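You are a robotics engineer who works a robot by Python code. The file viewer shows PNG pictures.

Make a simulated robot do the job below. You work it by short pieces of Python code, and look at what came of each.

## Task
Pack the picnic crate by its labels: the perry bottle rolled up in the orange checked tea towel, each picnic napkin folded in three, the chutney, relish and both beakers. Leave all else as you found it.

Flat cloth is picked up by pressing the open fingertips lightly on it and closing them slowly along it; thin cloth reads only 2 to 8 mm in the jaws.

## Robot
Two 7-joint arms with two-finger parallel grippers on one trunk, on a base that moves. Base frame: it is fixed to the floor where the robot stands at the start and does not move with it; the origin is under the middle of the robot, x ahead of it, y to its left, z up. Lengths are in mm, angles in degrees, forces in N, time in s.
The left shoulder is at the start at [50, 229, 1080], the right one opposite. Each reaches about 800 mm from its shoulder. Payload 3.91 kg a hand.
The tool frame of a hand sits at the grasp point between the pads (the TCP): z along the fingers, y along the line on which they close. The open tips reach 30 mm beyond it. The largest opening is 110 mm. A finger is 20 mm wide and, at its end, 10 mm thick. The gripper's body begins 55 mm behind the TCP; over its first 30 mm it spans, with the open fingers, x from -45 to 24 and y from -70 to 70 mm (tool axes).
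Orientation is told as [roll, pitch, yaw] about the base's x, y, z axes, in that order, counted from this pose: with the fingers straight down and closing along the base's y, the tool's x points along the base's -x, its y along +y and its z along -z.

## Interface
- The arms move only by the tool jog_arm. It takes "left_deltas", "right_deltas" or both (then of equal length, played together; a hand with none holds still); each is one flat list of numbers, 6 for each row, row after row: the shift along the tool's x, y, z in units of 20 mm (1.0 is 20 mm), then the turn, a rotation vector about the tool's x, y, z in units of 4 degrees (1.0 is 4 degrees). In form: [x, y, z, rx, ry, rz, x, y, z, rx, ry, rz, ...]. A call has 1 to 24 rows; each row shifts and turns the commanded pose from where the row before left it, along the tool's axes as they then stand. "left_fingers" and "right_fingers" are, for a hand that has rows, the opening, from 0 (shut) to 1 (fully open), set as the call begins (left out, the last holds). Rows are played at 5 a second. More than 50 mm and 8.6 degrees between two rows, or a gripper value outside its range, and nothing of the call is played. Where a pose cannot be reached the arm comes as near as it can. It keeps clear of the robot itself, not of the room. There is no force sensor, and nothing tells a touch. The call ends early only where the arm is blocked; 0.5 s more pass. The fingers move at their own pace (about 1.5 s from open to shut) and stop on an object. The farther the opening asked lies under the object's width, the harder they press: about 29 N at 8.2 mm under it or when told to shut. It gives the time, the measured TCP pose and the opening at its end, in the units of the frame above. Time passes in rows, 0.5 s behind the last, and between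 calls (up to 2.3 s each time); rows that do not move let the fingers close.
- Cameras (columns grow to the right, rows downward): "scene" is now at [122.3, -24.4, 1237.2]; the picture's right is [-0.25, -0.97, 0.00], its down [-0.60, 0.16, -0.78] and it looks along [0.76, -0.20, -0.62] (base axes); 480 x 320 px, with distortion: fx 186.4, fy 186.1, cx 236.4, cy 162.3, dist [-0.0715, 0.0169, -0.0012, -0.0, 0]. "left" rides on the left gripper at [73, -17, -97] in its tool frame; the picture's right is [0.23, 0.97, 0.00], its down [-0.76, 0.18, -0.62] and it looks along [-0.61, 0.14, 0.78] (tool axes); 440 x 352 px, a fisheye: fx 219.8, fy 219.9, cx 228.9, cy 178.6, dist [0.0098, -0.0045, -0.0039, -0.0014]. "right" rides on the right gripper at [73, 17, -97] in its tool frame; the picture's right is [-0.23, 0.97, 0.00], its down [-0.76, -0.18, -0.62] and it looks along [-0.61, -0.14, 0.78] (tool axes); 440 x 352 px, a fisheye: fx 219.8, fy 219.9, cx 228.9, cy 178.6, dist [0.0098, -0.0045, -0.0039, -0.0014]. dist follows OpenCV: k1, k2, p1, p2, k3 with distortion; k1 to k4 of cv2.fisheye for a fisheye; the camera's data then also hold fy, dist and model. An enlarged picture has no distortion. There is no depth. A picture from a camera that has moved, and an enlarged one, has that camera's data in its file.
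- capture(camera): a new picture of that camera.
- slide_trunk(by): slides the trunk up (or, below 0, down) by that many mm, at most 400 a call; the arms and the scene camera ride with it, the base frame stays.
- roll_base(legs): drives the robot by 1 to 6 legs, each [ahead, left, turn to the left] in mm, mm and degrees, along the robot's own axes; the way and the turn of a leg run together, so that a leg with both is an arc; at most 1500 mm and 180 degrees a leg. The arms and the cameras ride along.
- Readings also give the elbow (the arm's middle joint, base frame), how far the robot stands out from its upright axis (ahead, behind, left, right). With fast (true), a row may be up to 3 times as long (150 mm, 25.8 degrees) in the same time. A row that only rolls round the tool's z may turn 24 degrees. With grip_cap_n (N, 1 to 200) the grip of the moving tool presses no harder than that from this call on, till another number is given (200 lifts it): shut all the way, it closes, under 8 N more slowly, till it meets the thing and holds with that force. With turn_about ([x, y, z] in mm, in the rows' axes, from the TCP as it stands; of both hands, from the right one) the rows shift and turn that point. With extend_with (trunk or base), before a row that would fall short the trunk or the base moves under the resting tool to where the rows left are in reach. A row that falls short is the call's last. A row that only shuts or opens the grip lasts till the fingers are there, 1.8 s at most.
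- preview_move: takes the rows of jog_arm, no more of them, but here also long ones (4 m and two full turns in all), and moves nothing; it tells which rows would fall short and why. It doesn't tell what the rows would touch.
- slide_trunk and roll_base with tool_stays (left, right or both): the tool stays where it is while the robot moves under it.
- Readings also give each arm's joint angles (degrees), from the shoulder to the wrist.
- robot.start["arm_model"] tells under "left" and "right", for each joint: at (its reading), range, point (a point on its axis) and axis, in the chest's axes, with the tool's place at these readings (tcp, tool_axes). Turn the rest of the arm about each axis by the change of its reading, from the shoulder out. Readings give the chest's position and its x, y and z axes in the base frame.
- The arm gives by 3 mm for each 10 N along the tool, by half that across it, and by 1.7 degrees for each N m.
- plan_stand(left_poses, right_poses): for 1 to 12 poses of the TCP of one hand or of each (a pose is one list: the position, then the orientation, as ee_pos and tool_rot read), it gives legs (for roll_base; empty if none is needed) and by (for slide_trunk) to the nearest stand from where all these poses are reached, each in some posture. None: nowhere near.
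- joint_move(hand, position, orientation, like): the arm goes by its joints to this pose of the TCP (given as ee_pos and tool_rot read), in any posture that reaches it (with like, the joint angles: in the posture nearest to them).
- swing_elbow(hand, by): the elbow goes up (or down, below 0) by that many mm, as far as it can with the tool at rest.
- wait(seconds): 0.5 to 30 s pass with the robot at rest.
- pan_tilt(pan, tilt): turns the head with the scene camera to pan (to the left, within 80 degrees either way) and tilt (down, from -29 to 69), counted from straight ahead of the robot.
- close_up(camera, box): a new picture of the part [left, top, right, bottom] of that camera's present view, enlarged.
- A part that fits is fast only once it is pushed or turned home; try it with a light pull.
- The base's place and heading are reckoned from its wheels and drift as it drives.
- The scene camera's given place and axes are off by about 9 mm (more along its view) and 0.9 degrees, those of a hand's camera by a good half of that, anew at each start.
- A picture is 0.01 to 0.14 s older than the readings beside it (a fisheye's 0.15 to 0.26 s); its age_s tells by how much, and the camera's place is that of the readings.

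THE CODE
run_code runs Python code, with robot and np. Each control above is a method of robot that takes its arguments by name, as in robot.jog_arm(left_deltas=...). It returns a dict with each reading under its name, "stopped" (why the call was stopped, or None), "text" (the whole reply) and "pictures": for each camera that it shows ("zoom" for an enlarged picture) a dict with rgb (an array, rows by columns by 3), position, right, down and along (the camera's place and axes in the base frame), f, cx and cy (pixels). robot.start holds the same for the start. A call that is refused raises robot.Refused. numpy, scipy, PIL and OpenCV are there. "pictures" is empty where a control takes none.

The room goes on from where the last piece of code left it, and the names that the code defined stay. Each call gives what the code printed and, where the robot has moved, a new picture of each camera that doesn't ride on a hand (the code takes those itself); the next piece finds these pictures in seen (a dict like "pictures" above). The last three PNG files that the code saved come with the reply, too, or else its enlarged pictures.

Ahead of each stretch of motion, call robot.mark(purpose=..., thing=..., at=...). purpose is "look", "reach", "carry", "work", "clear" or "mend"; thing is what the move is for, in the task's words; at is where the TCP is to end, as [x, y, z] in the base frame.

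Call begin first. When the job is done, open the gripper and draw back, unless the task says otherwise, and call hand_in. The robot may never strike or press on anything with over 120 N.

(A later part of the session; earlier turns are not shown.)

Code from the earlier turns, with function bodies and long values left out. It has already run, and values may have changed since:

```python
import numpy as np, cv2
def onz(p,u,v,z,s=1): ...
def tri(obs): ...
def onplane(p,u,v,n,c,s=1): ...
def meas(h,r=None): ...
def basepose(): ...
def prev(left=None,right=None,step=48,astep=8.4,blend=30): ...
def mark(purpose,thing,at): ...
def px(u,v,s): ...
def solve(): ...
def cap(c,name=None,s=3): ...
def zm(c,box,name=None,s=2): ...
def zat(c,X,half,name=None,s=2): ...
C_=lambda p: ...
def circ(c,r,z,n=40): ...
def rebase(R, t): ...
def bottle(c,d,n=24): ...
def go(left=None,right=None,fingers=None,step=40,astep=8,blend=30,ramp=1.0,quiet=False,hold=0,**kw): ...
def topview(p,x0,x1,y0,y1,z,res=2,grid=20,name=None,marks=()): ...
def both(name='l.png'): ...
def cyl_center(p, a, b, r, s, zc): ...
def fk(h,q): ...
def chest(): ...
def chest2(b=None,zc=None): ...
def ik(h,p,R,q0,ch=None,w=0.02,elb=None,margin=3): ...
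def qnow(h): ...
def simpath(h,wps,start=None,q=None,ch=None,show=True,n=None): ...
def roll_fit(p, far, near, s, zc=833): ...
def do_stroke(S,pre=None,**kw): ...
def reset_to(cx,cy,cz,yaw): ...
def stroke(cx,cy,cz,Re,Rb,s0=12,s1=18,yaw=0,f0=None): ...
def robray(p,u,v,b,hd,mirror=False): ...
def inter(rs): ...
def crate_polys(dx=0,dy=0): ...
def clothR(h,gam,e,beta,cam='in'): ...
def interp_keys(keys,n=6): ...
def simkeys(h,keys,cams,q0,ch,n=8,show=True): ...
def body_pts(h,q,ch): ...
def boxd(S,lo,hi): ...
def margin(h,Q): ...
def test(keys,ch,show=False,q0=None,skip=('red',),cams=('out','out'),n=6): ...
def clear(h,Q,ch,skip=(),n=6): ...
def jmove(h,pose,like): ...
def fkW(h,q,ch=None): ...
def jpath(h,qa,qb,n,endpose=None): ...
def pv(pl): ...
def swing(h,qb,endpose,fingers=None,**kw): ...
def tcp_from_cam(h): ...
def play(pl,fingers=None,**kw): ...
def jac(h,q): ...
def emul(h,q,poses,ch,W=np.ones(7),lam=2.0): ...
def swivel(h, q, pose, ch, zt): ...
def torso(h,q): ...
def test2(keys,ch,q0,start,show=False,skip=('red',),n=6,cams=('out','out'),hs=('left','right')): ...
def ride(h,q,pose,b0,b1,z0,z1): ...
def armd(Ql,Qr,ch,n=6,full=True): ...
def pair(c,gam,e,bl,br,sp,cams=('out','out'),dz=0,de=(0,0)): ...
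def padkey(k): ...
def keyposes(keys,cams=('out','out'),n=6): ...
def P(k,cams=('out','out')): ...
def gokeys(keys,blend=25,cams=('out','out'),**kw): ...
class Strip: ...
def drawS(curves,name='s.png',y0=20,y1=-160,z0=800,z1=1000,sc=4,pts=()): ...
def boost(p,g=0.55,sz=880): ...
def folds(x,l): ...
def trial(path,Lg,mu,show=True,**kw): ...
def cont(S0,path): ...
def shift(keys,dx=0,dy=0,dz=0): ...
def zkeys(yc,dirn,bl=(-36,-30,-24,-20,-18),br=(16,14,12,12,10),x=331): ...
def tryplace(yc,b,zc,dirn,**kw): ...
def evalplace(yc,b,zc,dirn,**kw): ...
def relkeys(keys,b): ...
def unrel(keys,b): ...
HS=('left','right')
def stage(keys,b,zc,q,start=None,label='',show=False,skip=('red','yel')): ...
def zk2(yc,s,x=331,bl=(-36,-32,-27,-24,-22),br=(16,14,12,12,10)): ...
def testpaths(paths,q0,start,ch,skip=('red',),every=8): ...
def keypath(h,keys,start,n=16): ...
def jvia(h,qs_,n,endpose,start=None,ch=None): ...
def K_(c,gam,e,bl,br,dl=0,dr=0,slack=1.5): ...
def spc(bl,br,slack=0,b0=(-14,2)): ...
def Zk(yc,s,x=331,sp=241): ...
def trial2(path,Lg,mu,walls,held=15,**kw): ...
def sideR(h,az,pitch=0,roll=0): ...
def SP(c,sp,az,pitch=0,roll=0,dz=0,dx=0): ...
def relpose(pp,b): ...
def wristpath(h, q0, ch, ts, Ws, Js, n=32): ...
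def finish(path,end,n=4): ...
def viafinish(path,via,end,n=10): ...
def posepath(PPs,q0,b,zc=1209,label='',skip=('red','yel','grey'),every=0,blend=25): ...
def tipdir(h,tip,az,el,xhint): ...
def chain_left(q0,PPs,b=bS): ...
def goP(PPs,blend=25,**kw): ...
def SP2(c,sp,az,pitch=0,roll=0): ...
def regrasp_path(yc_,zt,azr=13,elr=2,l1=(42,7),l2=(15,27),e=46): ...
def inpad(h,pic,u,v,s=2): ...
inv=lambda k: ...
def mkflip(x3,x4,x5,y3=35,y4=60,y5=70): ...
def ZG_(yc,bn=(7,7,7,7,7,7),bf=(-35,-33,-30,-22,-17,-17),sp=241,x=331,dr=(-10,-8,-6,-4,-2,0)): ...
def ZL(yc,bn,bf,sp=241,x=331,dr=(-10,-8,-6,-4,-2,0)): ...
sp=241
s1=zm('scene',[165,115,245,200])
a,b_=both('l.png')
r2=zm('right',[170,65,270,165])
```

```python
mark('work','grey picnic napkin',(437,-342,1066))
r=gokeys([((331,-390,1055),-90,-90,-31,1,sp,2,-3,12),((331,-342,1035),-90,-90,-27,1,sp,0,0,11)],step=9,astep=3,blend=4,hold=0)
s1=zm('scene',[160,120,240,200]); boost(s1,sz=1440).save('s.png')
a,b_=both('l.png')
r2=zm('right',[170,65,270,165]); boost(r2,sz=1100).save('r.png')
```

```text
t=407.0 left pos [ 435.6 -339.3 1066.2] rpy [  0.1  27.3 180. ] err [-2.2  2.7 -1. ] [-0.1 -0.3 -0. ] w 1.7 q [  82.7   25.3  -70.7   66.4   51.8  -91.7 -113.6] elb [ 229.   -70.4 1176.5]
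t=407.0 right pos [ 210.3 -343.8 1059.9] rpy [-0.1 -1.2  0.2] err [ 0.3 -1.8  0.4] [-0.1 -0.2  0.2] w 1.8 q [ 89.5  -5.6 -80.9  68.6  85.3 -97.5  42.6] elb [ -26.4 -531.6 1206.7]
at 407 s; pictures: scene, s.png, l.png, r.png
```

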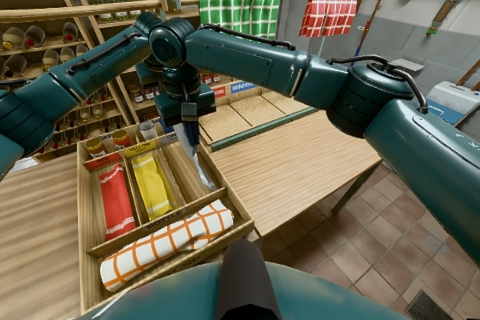

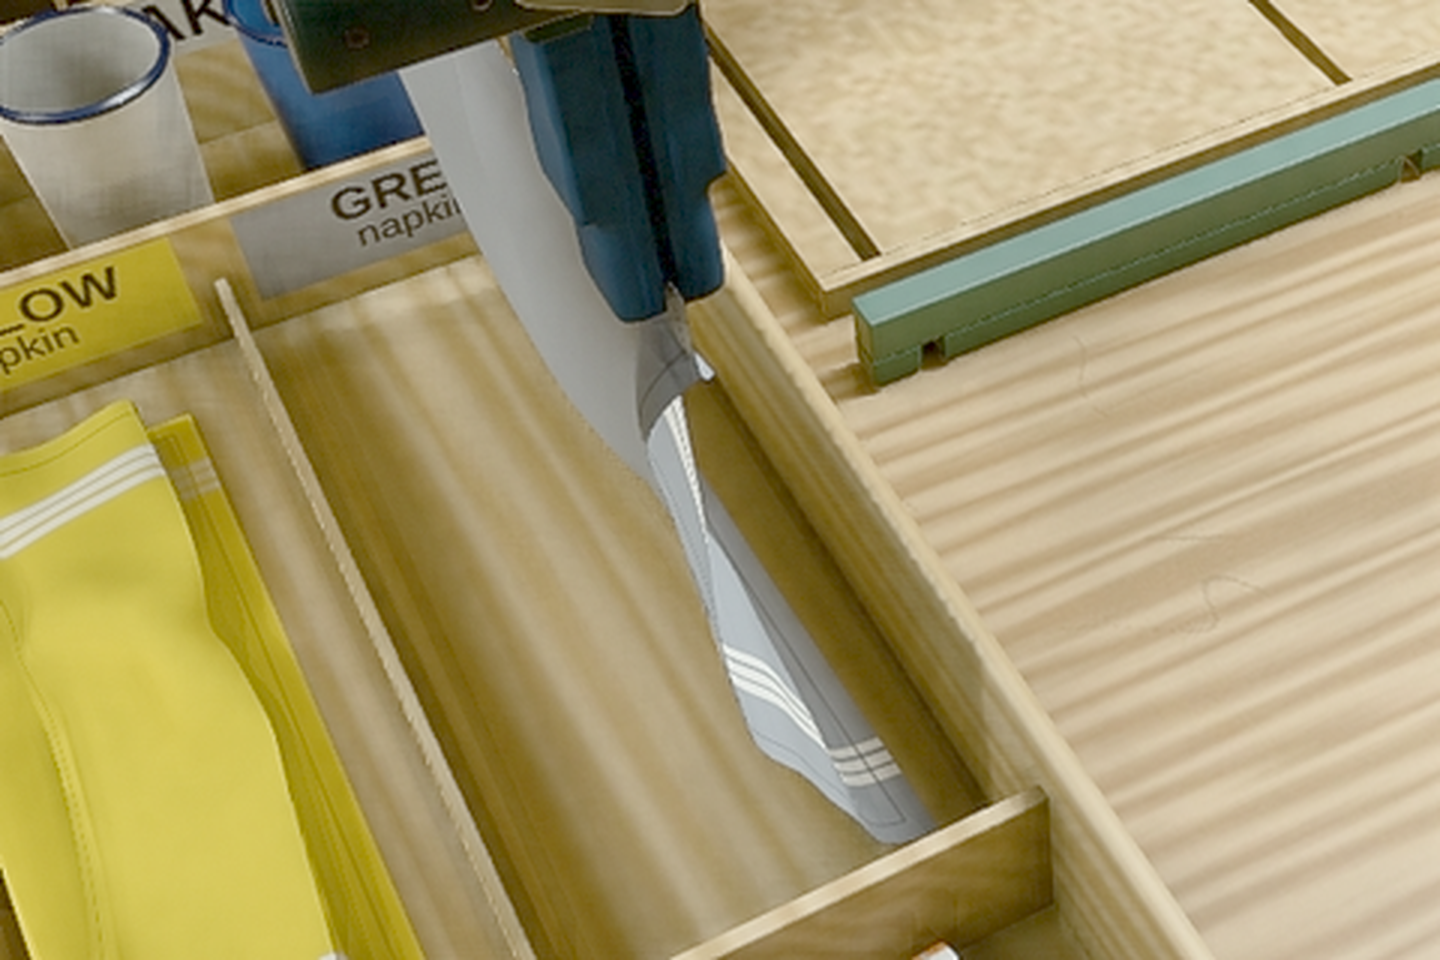

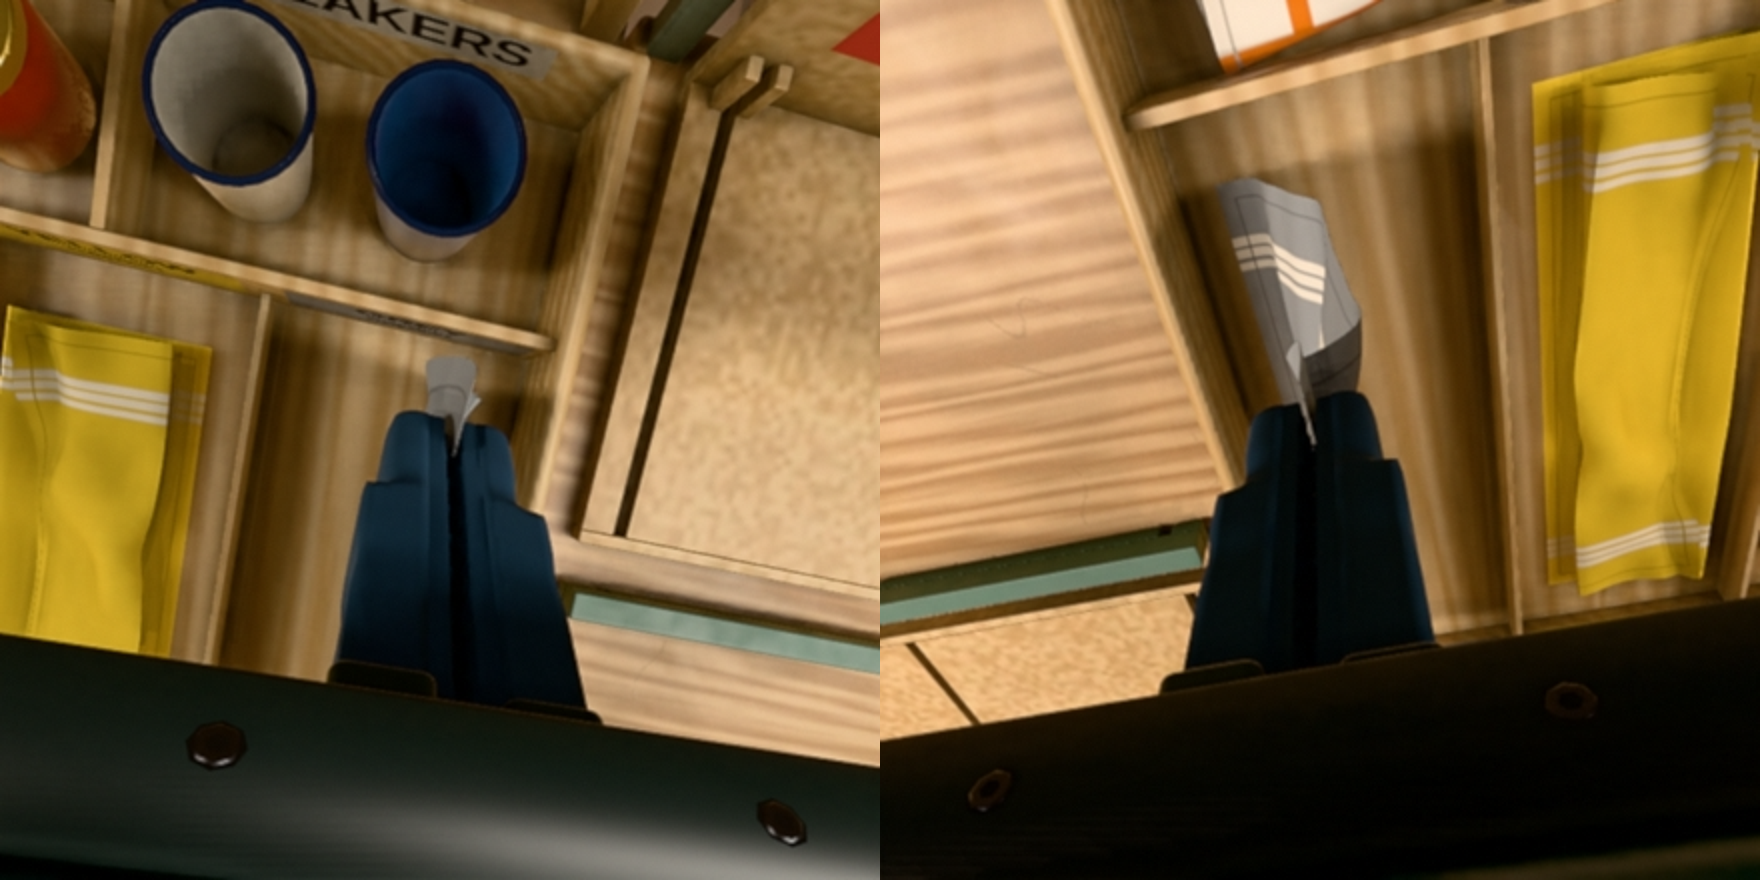

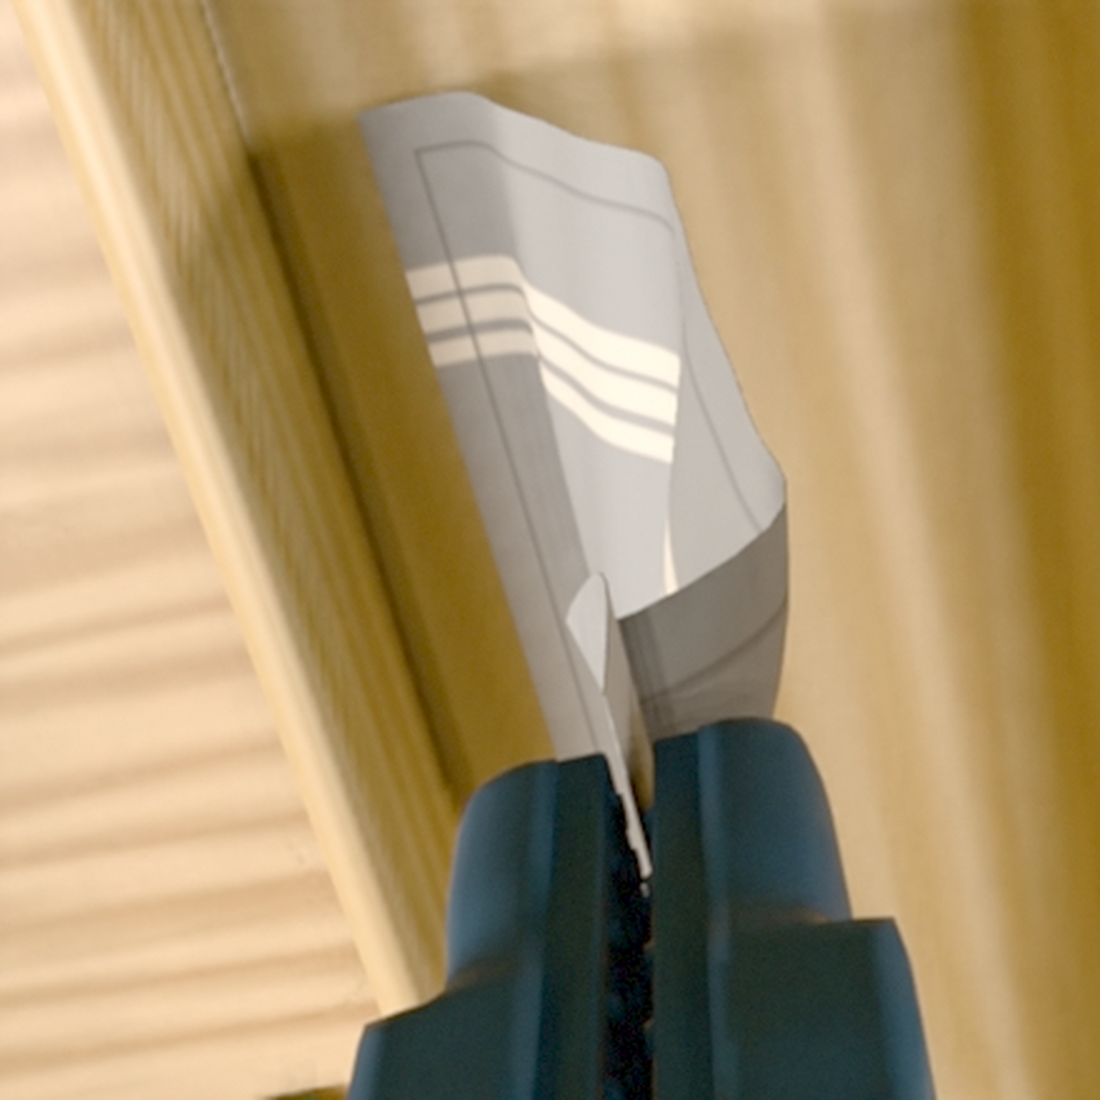

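```python
for uv in [(360,118),(405,272),(437,366),(500,585),(552,755)]: print('r',uv,onz(r2,*uv,809,2.5))
for uv in [(935,828),(902,775),(878,736),(800,610),(700,460)]: print('s',uv,onz(s1,*uv,809,3))
print(tri([(s1,902,775,3),(r2,405,272,2.5)]),tri([(s1,878,736,3),(r2,437,366,2.5)]))
print('bend',tri([(s1,760,752,3),(r2,660,160,2.5)]),'low bend',tri([(s1,880,842,3),(r2,465,93,2.5)]))
```

```text
r (360, 118) [ 202.8 -383.2  809. ]
r (405, 272) [ 225.2 -383.1  809. ]
r (437, 366) [ 240.  -382.4  809. ]
r (500, 585) [ 277.5 -382.4  809. ]
r (552, 755) [ 310.4 -381.9  809. ]
s (935, 828) [ 200.9 -386.3  809. ]
s (902, 775) [ 222.  -386.4  809. ]
s (878, 736) [ 238.1 -386.6  809. ]
s (800, 610) [ 293.2 -387.1  809. ]
s (700, 460) [ 367.5 -385.6  809. ]
(array([ 226.4, -386.1,  802.7]), [1.9, 1.9]) (array([ 240.5, -385.1,  805.9]), [2.3, 2.3])
bend (array([ 202.9, -340.1,  876.2]), [2.2, 2.2]) low bend (array([ 202. , -368.1,  813.7]), [1.7, 1.7])
at 407 s; pictures: none, as the robot has not moved
```

```python
mark('work','grey picnic napkin',(440,-283,1004))
r=gokeys([((332,-330,1032),-90,-90,-26,1,sp,0,0,11),((333,-284,971),-90,-90,-20,1,sp,0,0,11)],step=11,astep=3,blend=8,hold=0)
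s1=zm('scene',[140,120,240,210]); boost(s1,sz=1440).save('s.png')
a,b_=both('l.png')
```

```text
t=409.8 left pos [ 440.7 -284.3 1003.2] rpy [   0.    20.3 -179.9] err [-2.5 -0.3 -1.5] [ 0.  -0.3  0.1] w 1.7 q [  76.7   33.6  -70.4   69.8   57.1  -88.3 -116.6] elb [ 227.6  -22.7 1150.5]
t=409.8 right pos [ 212.6 -284.   995.1] rpy [ 0.  -1.2  0.2] err [ 0.6 -0.  -0.4] [ 0.  -0.2  0.2] w 1.8 q [ 84.8 -13.6 -86.9  64.1  82.6 -90.9  46.4] elb [ -11.2 -487.3 1176.1]
at 410 s; pictures: scene, s.png, l.png
```

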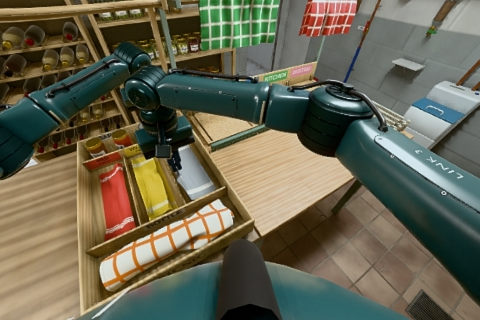

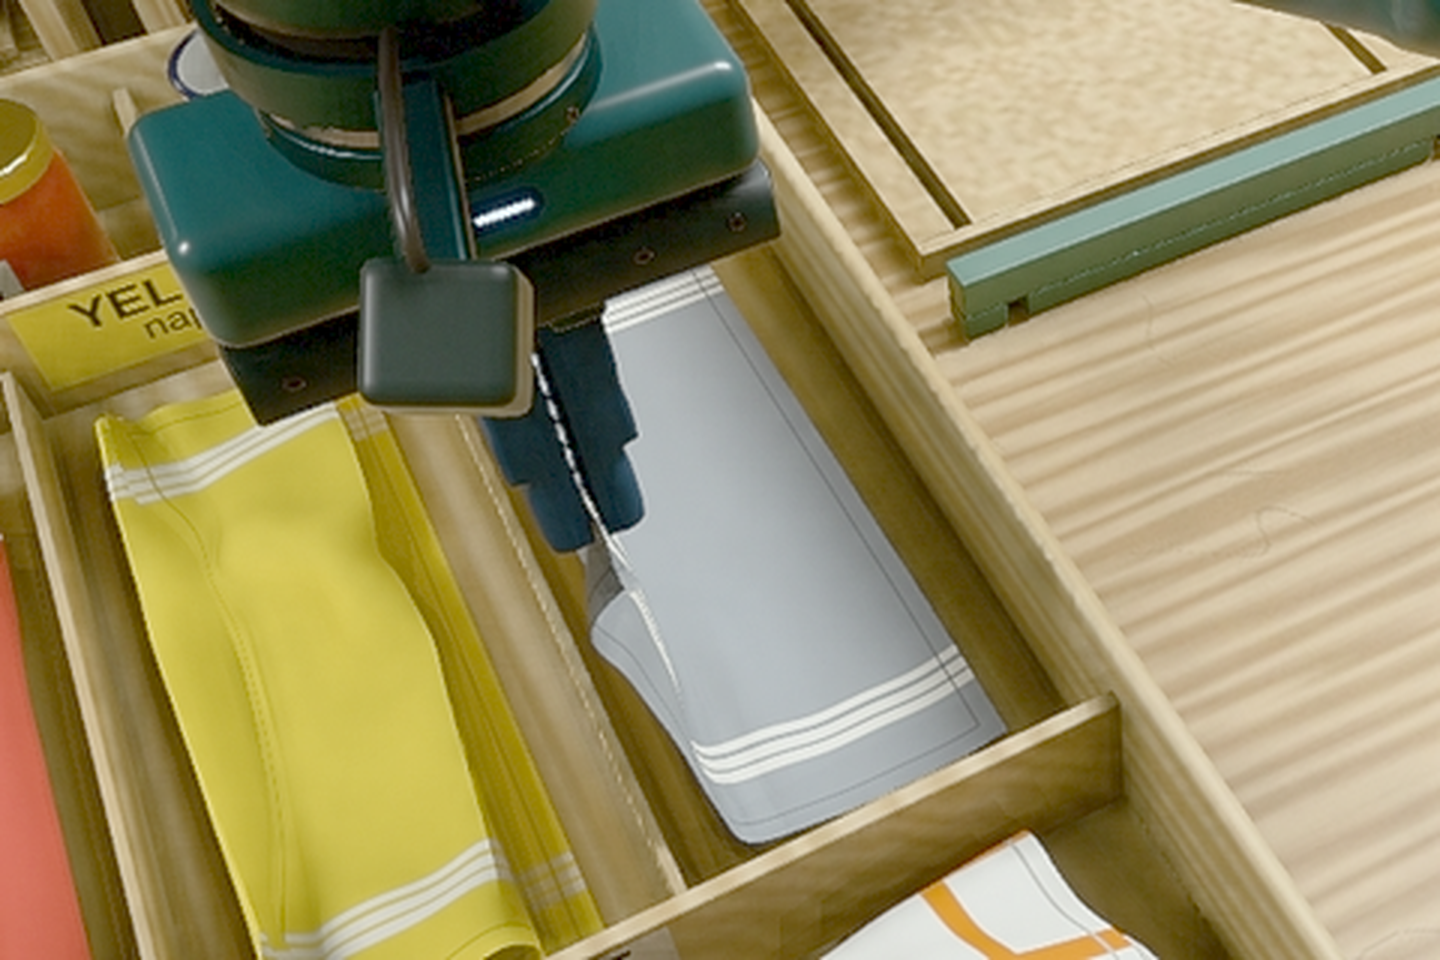

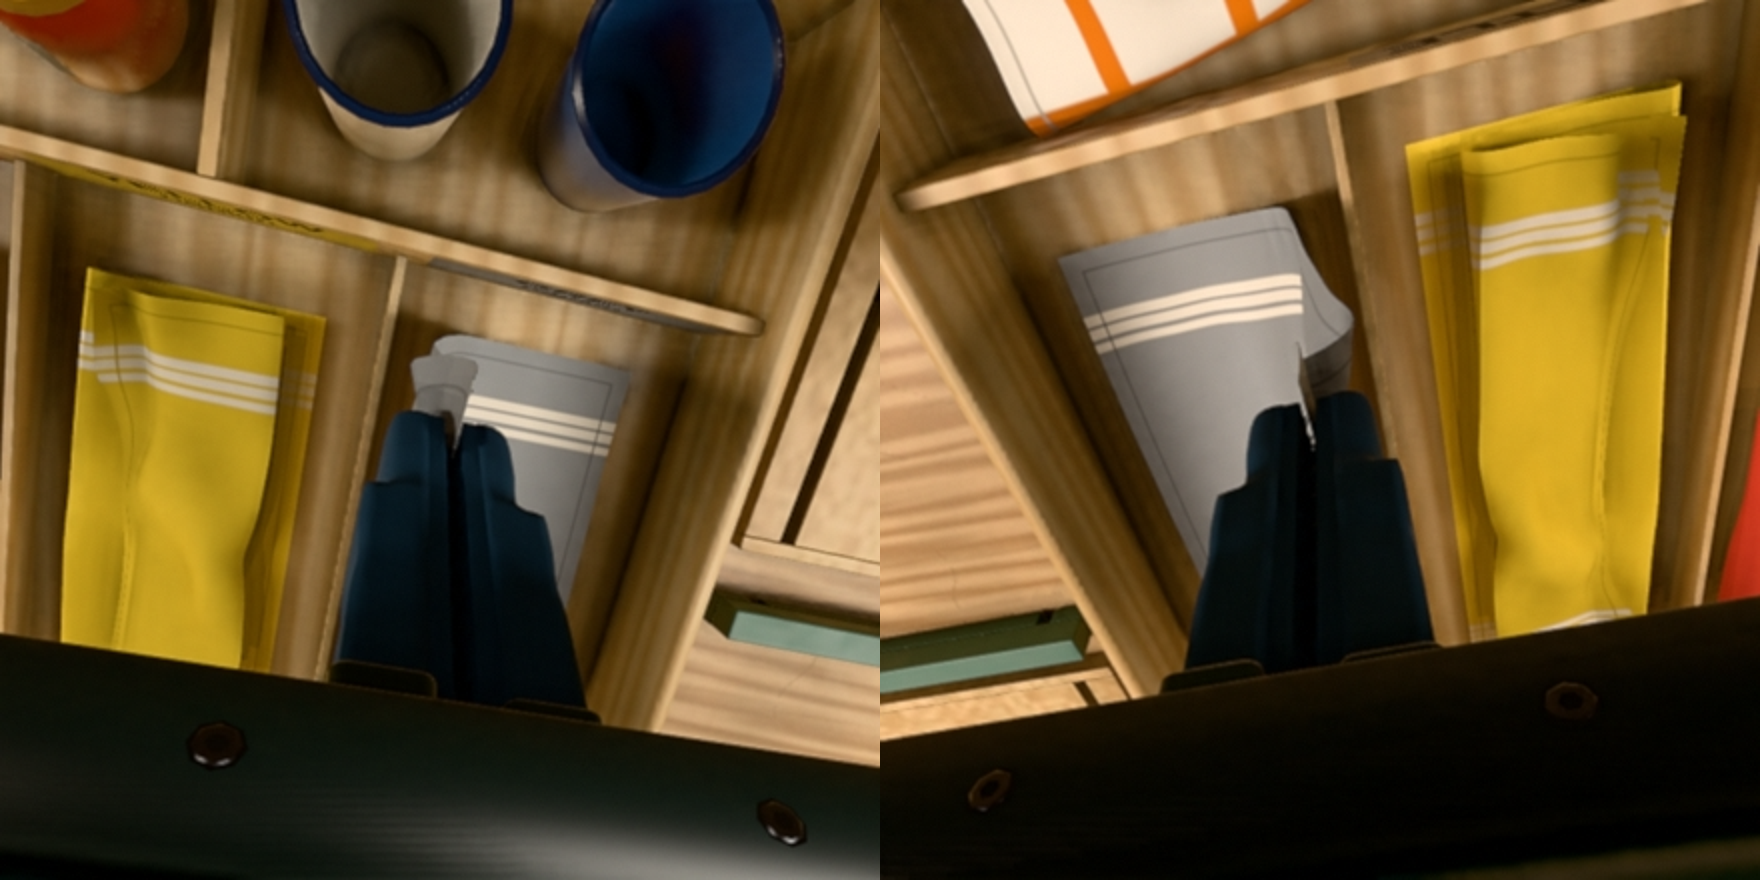

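```python
print('near hem',onz(b_,1060-880,259,809,2),'near bend',onz(b_,1283-880,208,815,2),tri([(s1,742,840,3),(b_,1285-880,209,2)]))
print('far hem',onz(a,629,371,809,2),'far bend',onz(a,437,340,815,2))
print('scene hem',onz(s1,1005,730,809,3),onz(s1,712,267,809,3))
b=basepose(); q0={h:qnow(h) for h in HS}; st={h:meas(h) for h in HS}
ret=[((334,-321,970),-90,-90,-21,1,sp,0,0,11),((334,-391,890),-90,-90,-19,1,sp,0,0,10)]
stage(ret,b,1209,q0,start=st,show=True)
Ps=[P(k) for k in ret]
r_=prev(left=[(*p['left'],15) for p in Ps],right=[(*p['right'],15) for p in Ps],step=12)
```

```text
near hem [ 203.1 -379.6  809. ] near bend [ 203.8 -291.5  815. ] (array([ 204.5, -292.5,  814.7]), [1.6, 1.6])
far hem [ 479.4 -379.9  809. ] far bend [ 474.4 -294.7  815. ]
scene hem [ 202.9 -382.1  809. ] [ 456.4 -381.1  809. ]
-- 
left err 0 jump 8 torso 62 margin [ 92.  30.  74.  28. 109.  28.  48.] {'wallR': (19, 1.0, 10)}
     0 [  78.   27.  -71.   62.   55.  -87. -117.] [ 227.  -61. 1155.]
     1 [  75.    7.  -73.   30.   54.  -74. -124.] [ 190. -162. 1137.]
right err 0 jump 2 torso 34 margin [ 86.  15.  56.  64.  81.  24. 128.] {'wallR': (11, 1.0, 10), 'roll': (35, 1.0, 10)}
     0 [ 84.  -8. -87.  67.  83. -91.  44.] [ -20. -515. 1180.]
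     1 [ 77.  -0. -91.  66.  78. -83.  36.] [ -42. -551. 1141.]
  arms (37, 1.0, (3, 5))
every row is in reach
at 410 s; pictures: scene
```

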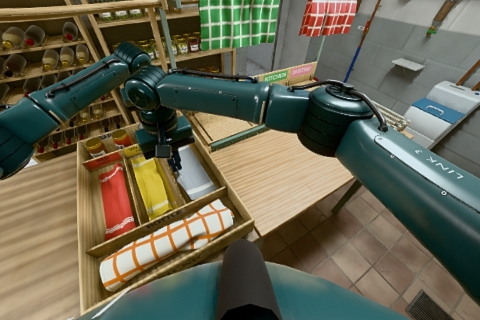

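```python
mark('work','grey picnic napkin',(444,-391,923))
ret=[((334,-321,971),-90,-90,-21,1,sp,0,0,11),((334,-391,890),-90,-90,-19,1,sp,0,0,10)]
r=gokeys(ret,step=12,astep=3,blend=15,hold=0)
s1=zm('scene',[150,125,240,210]); boost(s1,sz=1440).save('s.png')
a,b_=both('l.png')
```

```text
t=413.4 left pos [ 442.8 -390.2  921.4] rpy [ -0.1  19.4 179.8] err [-1.9  0.8 -2. ] [ 0.1 -0.4 -0.2] w 1.7 q [  75.1    7.8  -72.5   33.2   52.8  -75.  -122.5] elb [ 193.3 -157.3 1128.8]
t=413.4 right pos [ 213.1 -392.4  915.7] rpy [-0.1 -1.2  0.2] err [ 0.2 -1.4  0.7] [-0.1 -0.2  0.2] w 1.8 q [ 77.    0.1 -89.9  66.9  77.3 -84.1  36.2] elb [ -43.7 -553.8 1134. ]
at 413 s; pictures: scene, s.png, l.png
```

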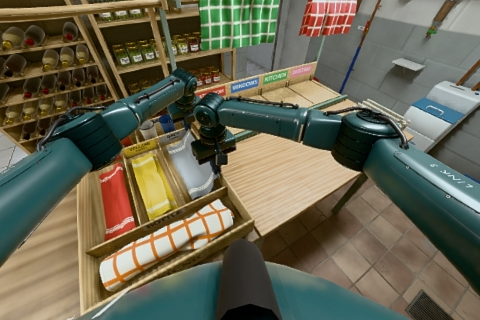

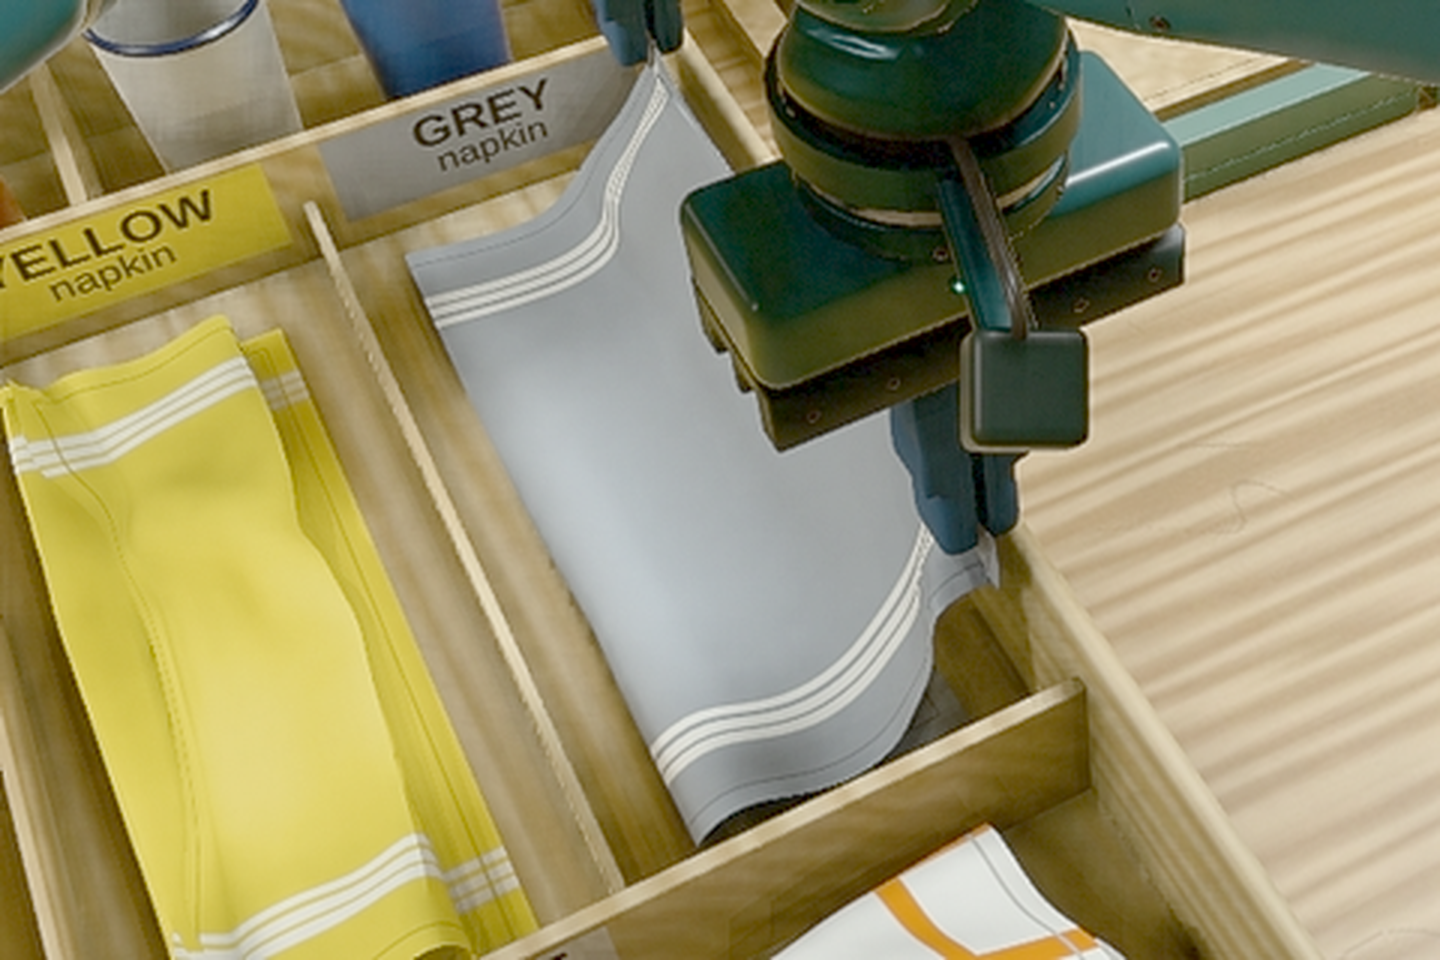

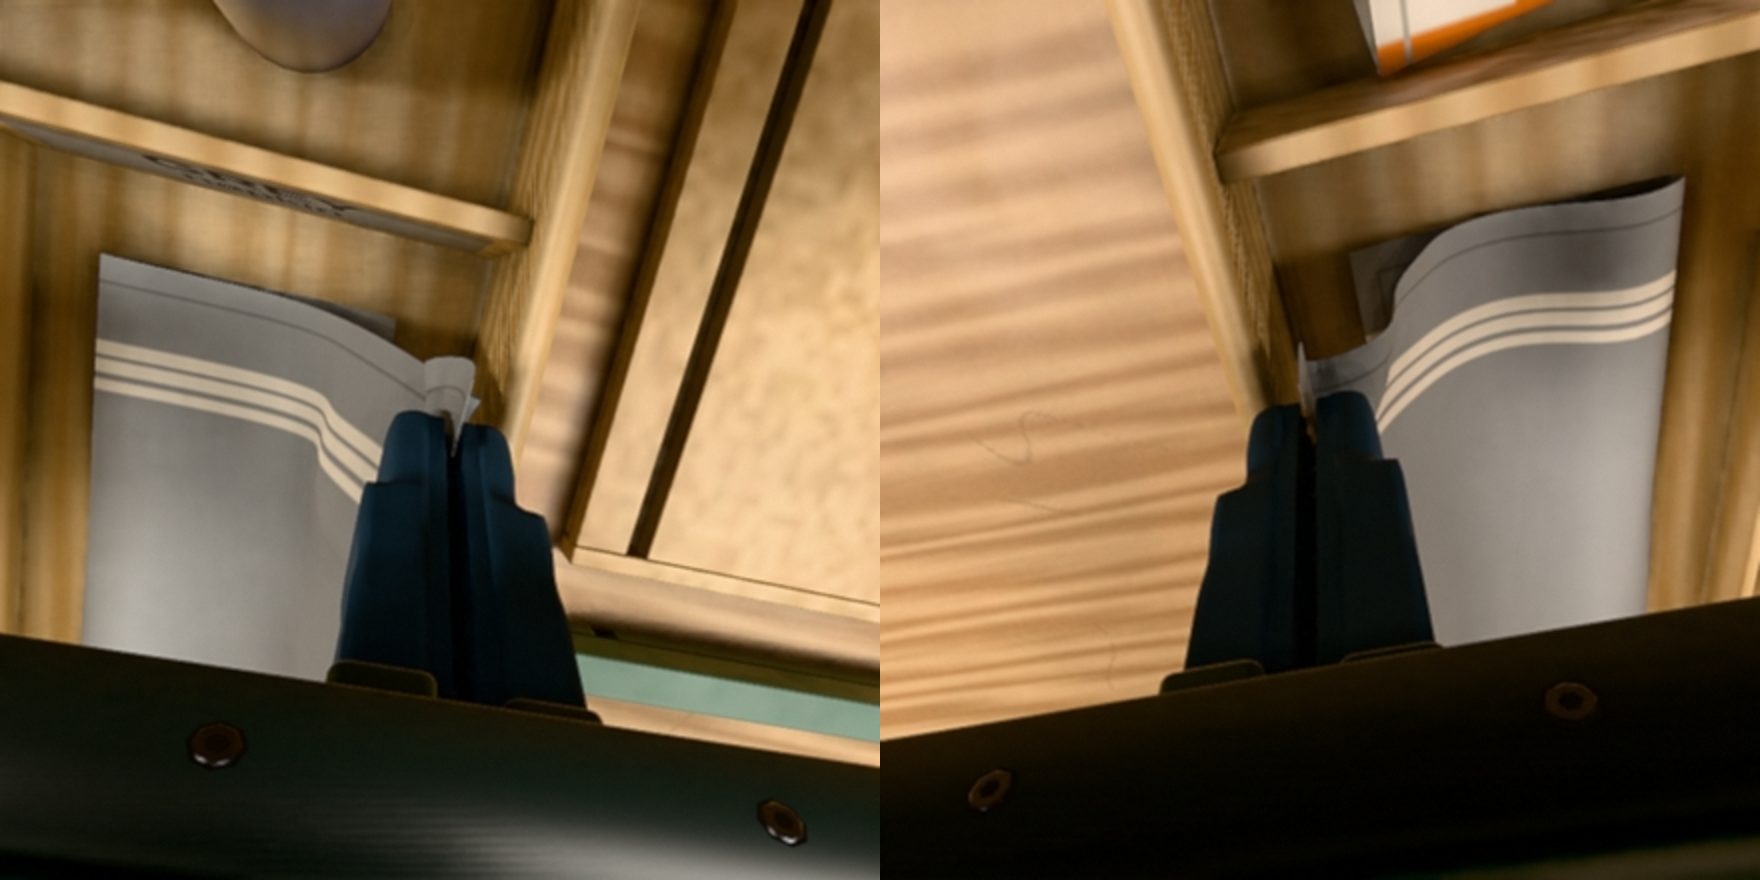

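```python
print('far fold',tri([(s1,407,257,3),(a,102,253,2)]))
print('near fold',tri([(s1,697,843,3),(b_,1685-880,177,2)]))
print('near hem',onz(b_,1351-880,251,809,2),'far hem',onz(a,396,318,809,2))
def edge(p,uvs,s,x):
    Q=np.array([onplane(p,u,v,(1,0,0),xx,s) for (u,v),xx in zip(uvs,np.interp(np.linspace(0,1,len(uvs)),[0,1],x))]); return Q
def epi(p,uv,s,p2,poly,s2):
    poly=np.array(poly,float); D=np.concatenate([np.linspace(poly[i],poly[i+1],30) for i in range(len(poly)-1)])
    res=[tri([(p,*uv,s),(p2,*q,s2)]) for q in D]; k=int(np.argmin([r[1][0] for r in res])); return res[k]
nearS=[(697,843),(725,818),(770,801),(820,790),(865,770),(895,740),(920,700),(932,660),(935,622),(955,600),(985,583)]
E=edge(s1,nearS,3,(203,200)); print(E[:,1:].round(0).tolist(),np.linalg.norm(np.diff(E,axis=0),axis=1).sum())
farS=[(407,257),(450,245),(500,231),(545,210),(575,180),(605,135),(630,95),(645,65)]
E2=edge(s1,farS,3,(479,470)); print(E2[:,1:].round(0).tolist(),np.linalg.norm(np.diff(E2,axis=0),axis=1).sum())
for nm,(a_,b2_) in {'stripe at fold near':((667,780),(1674-880,272)),'stripe inner':((650,745),(1669-880,326))}.items(): print(nm,tri([(s1,*a_,3),(b_,*b2_,2)]))
print('far stripe kink',tri([(s1,617,245,3),(a,320,455,2)]),tri([(s1,601,215,3),(a,330,403,2)]))
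```

```text
far fold (array([ 477.7, -296.7,  816.7]), [0.3, 0.3])
near fold (array([ 200.3, -295.4,  816.5]), [1.0, 1.0])
near hem [ 201.6 -379.2  809. ] far hem [ 478.1 -380.   809. ]
[[-296.0, 811.0], [-306.0, 817.0], [-319.0, 815.0], [-334.0, 809.0], [-348.0, 809.0], [-359.0, 817.0], [-369.0, 831.0], [-374.0, 848.0], [-376.0, 865.0], [-383.0, 871.0], [-392.0, 873.0]] 138.98758998183314
[[-297.0, 815.0], [-312.0, 815.0], [-330.0, 814.0], [-348.0, 818.0], [-361.0, 827.0], [-376.0, 844.0], [-388.0, 858.0], [-395.0, 870.0]] 122.1860045675103
stripe at fold near (array([ 223.8, -295.9,  816.8]), [0.7, 0.7])
stripe inner (array([ 238.7, -296. ,  816.2]), [1.3, 1.3])
far stripe kink (array([ 435.5, -363.7,  825.1]), [1.1, 1.1]) (array([ 451.5, -364.1,  826.8]), [1.2, 1.2])
at 413 s; pictures: none, as the robot has not moved
```

```python
b=basepose(); q0={h:qnow(h) for h in HS}; st={h:meas(h) for h in HS}
last=[((335,-386,878),-90,-90,-19,1,sp,0,0,3),((335,-358,874),-90,-88,-16,1,240.5,0,0,2),((335,-334,860),-90,-85,-12,2,240,0,0,1),((335,-320,840),-90,-81,-9,3,239.5,0,0,0)]
stage(last+[((335,-315,828),-90,-80,-9,3,239.5,0,0,0)],b,1209,q0,start=st,show=True)
Ps=[P(k) for k in last]
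r_=prev(left=[(*p['left'],8) for p in Ps],right=[(*p['right'],8) for p in Ps],step=8,blend=8)
```

```text
-- 
left err 0 jump 2 torso 61 margin [ 96.  30.  75.  28. 100.  41.  40.] {'wallR': (9, 0.0, 10), 'back': (36, 2.3, 10), 'floor': (15, 4.0, 10)}
     0 [  74.    7.  -72.   30.   53.  -72. -124.] [ 189. -161. 1128.]
     1 [  72.   14.  -71.   39.   55.  -74. -124.] [ 204. -121. 1119.]
     2 [  69.   19.  -68.   42.   59.  -74. -127.] [ 208.  -94. 1109.]
     3 [  66.   22.  -65.   42.   63.  -71. -131.] [ 208.  -78. 1098.]
     4 [  65.   23.  -65.   42.   64.  -69. -132.] [ 206.  -72. 1091.]
right err 0 jump 1 torso 12 margin [ 94.   6.  48.  53.  87.  31. 127.] {'wallR': (7, 0.0, 10), 'divB': (23, 4.0, 11), 'roll': (29, 2.5, 11), 'floor': (15, 4.0, 10)}
     0 [ 76.  -1. -91.  65.  77. -83.  36.] [ -42. -545. 1133.]
     1 [ 76.  -6. -92.  63.  75. -84.  39.] [ -32. -523. 1132.]
     2 [ 75. -10. -95.  61.  72. -83.  43.] [ -25. -499. 1128.]
     3 [ 73. -15. -98.  58.  69. -83.  45.] [ -21. -475. 1121.]
     4 [ 72. -17. -99.  55.  68. -82.  45.] [ -21. -464. 1115.]
  arms (35, 0.0, (3, 5))
every row is in reach
at 413 s; pictures: scene
```

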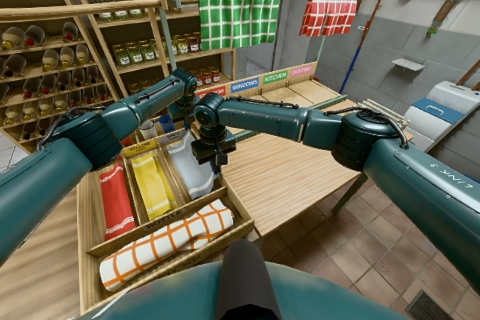

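```python
mark('work','grey picnic napkin',(449,-332,890))
r=gokeys(last[:3],step=8,astep=3,blend=8,hold=0)
s1=zm('scene',[150,125,240,210]); boost(s1,sz=1440).save('s.png')
a,b_=both('l.png')
```

```text
t=416.1 left pos [ 447.2 -330.5  889. ] rpy [   4.8   12.1 -179. ] err [-1.6  0.9 -0.7] [ 0.3 -0.1  0. ] w 1.7 q [  69.    19.6  -67.5   43.3   58.9  -74.5 -126.6] elb [ 206.9  -92.9 1103.1]
t=416.1 right pos [ 214.  -332.4  888.6] rpy [-4.8 -1.9  0.4] err [ 0.1 -1.  -0.8] [0.2 0.1 0.2] w 1.8 q [ 75.3 -10.2 -94.8  61.4  73.4 -83.2  42.6] elb [ -24.5 -502.3 1126. ]
at 416 s; pictures: scene, s.png, l.png
```

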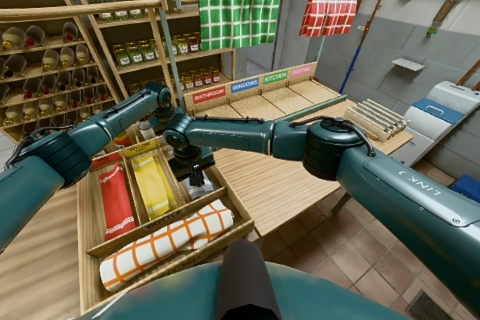

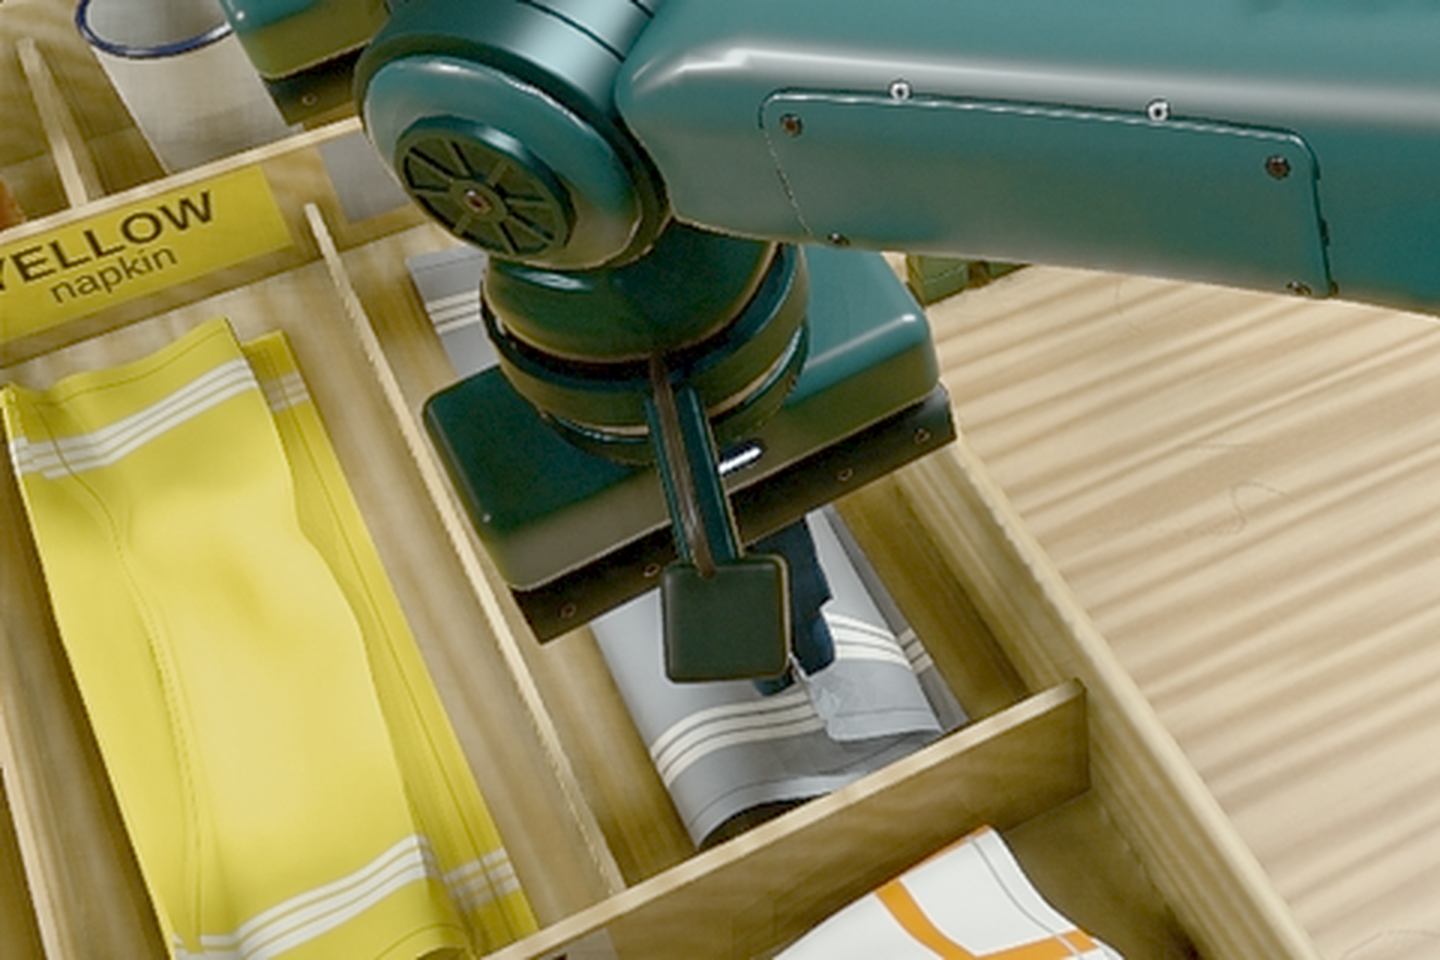

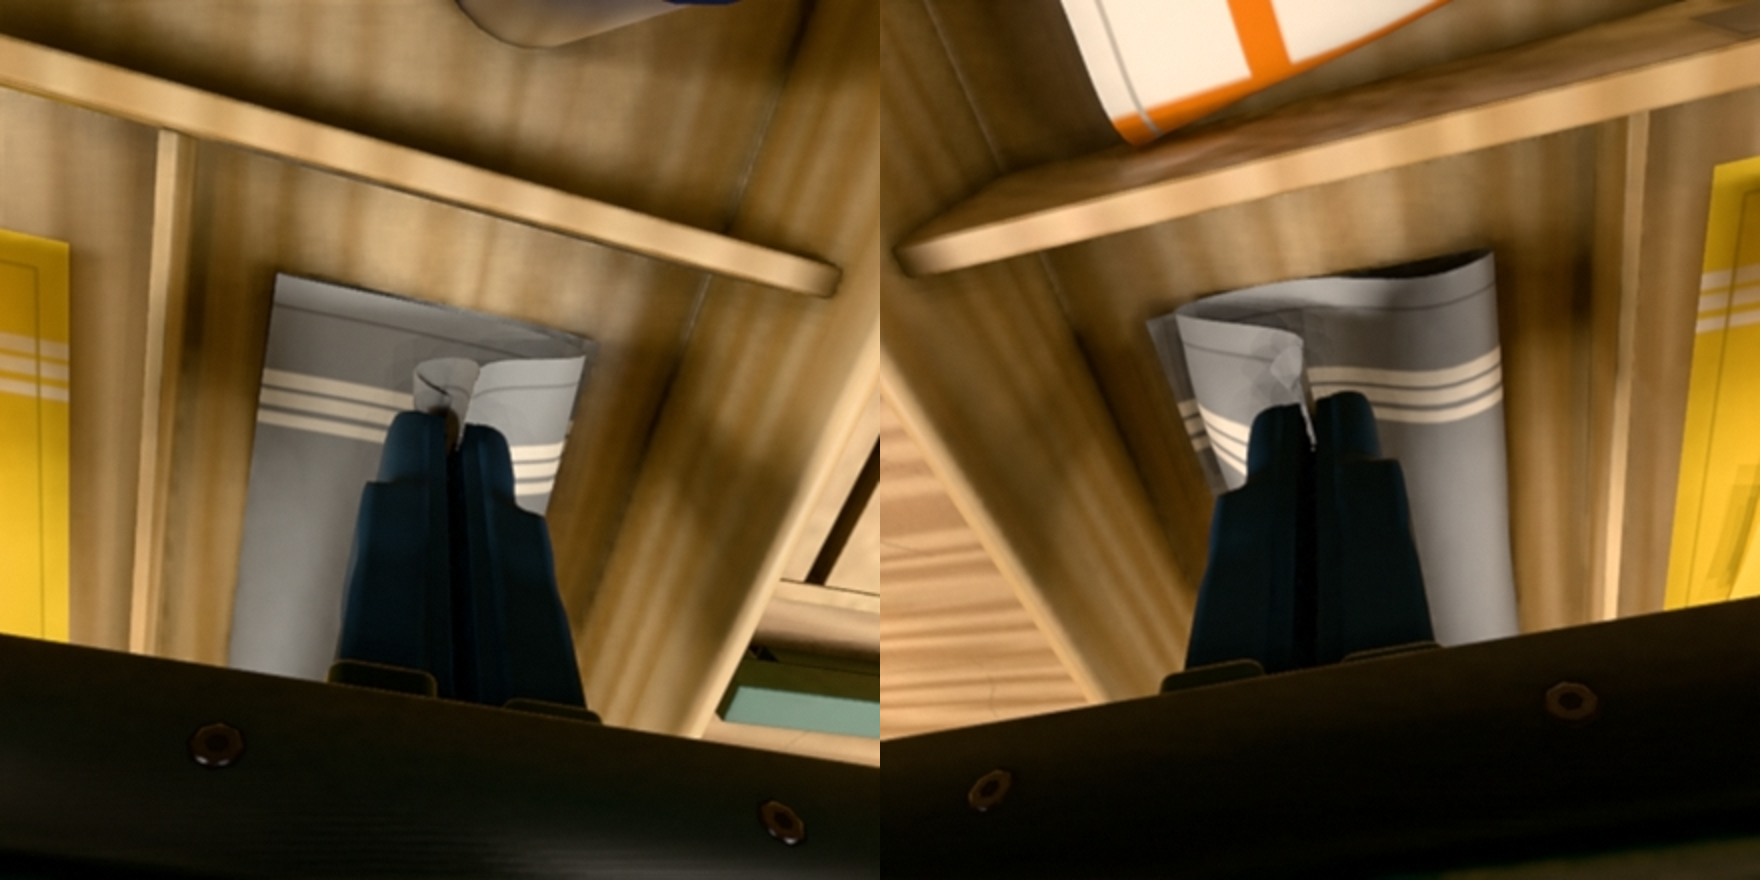

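```python
r2=zm('right',[175,110,265,200]); boost(r2,sz=1100).save('r.png')
l2=zm('left',[195,115,285,205]); boost(l2,sz=1100).save('l.png')
s2=zm('scene',[185,170,225,200]); boost(s2,sz=1200).save('s.png')
print('near 2nd fold',tri([(s1,943,735,3),(b_,1177-880,314,2)]))
print('near top kink',tri([(s1,830,738,3),(b_,1302-880,335,2)]))
print('far 2nd fold',[onz(a,586,355,z,2) for z in (815,822,830)],[onplane(a,586,355,(1,0,0),x,2) for x in (470,473)])
for h in HS:
    p,R=meas(h); print(h,p+30*R[:,2])
```

```text
near 2nd fold (array([ 206.1, -375.6,  800.8]), [0.1, 0.1])
near top kink (array([ 212. , -341.8,  817. ]), [1.1, 1.1])
far 2nd fold [array([ 476.2, -377.5,  815. ]), array([ 477.1, -374.8,  822. ]), array([ 478.2, -371.7,  830. ])] [array([ 470. , -395.2,  768.9]), array([ 473. , -386.6,  791.3])]
left [ 453.5 -332.9  859.8]
right [ 215.  -334.9  858.7]
at 416 s; pictures: r.png, l.png, s.png
```

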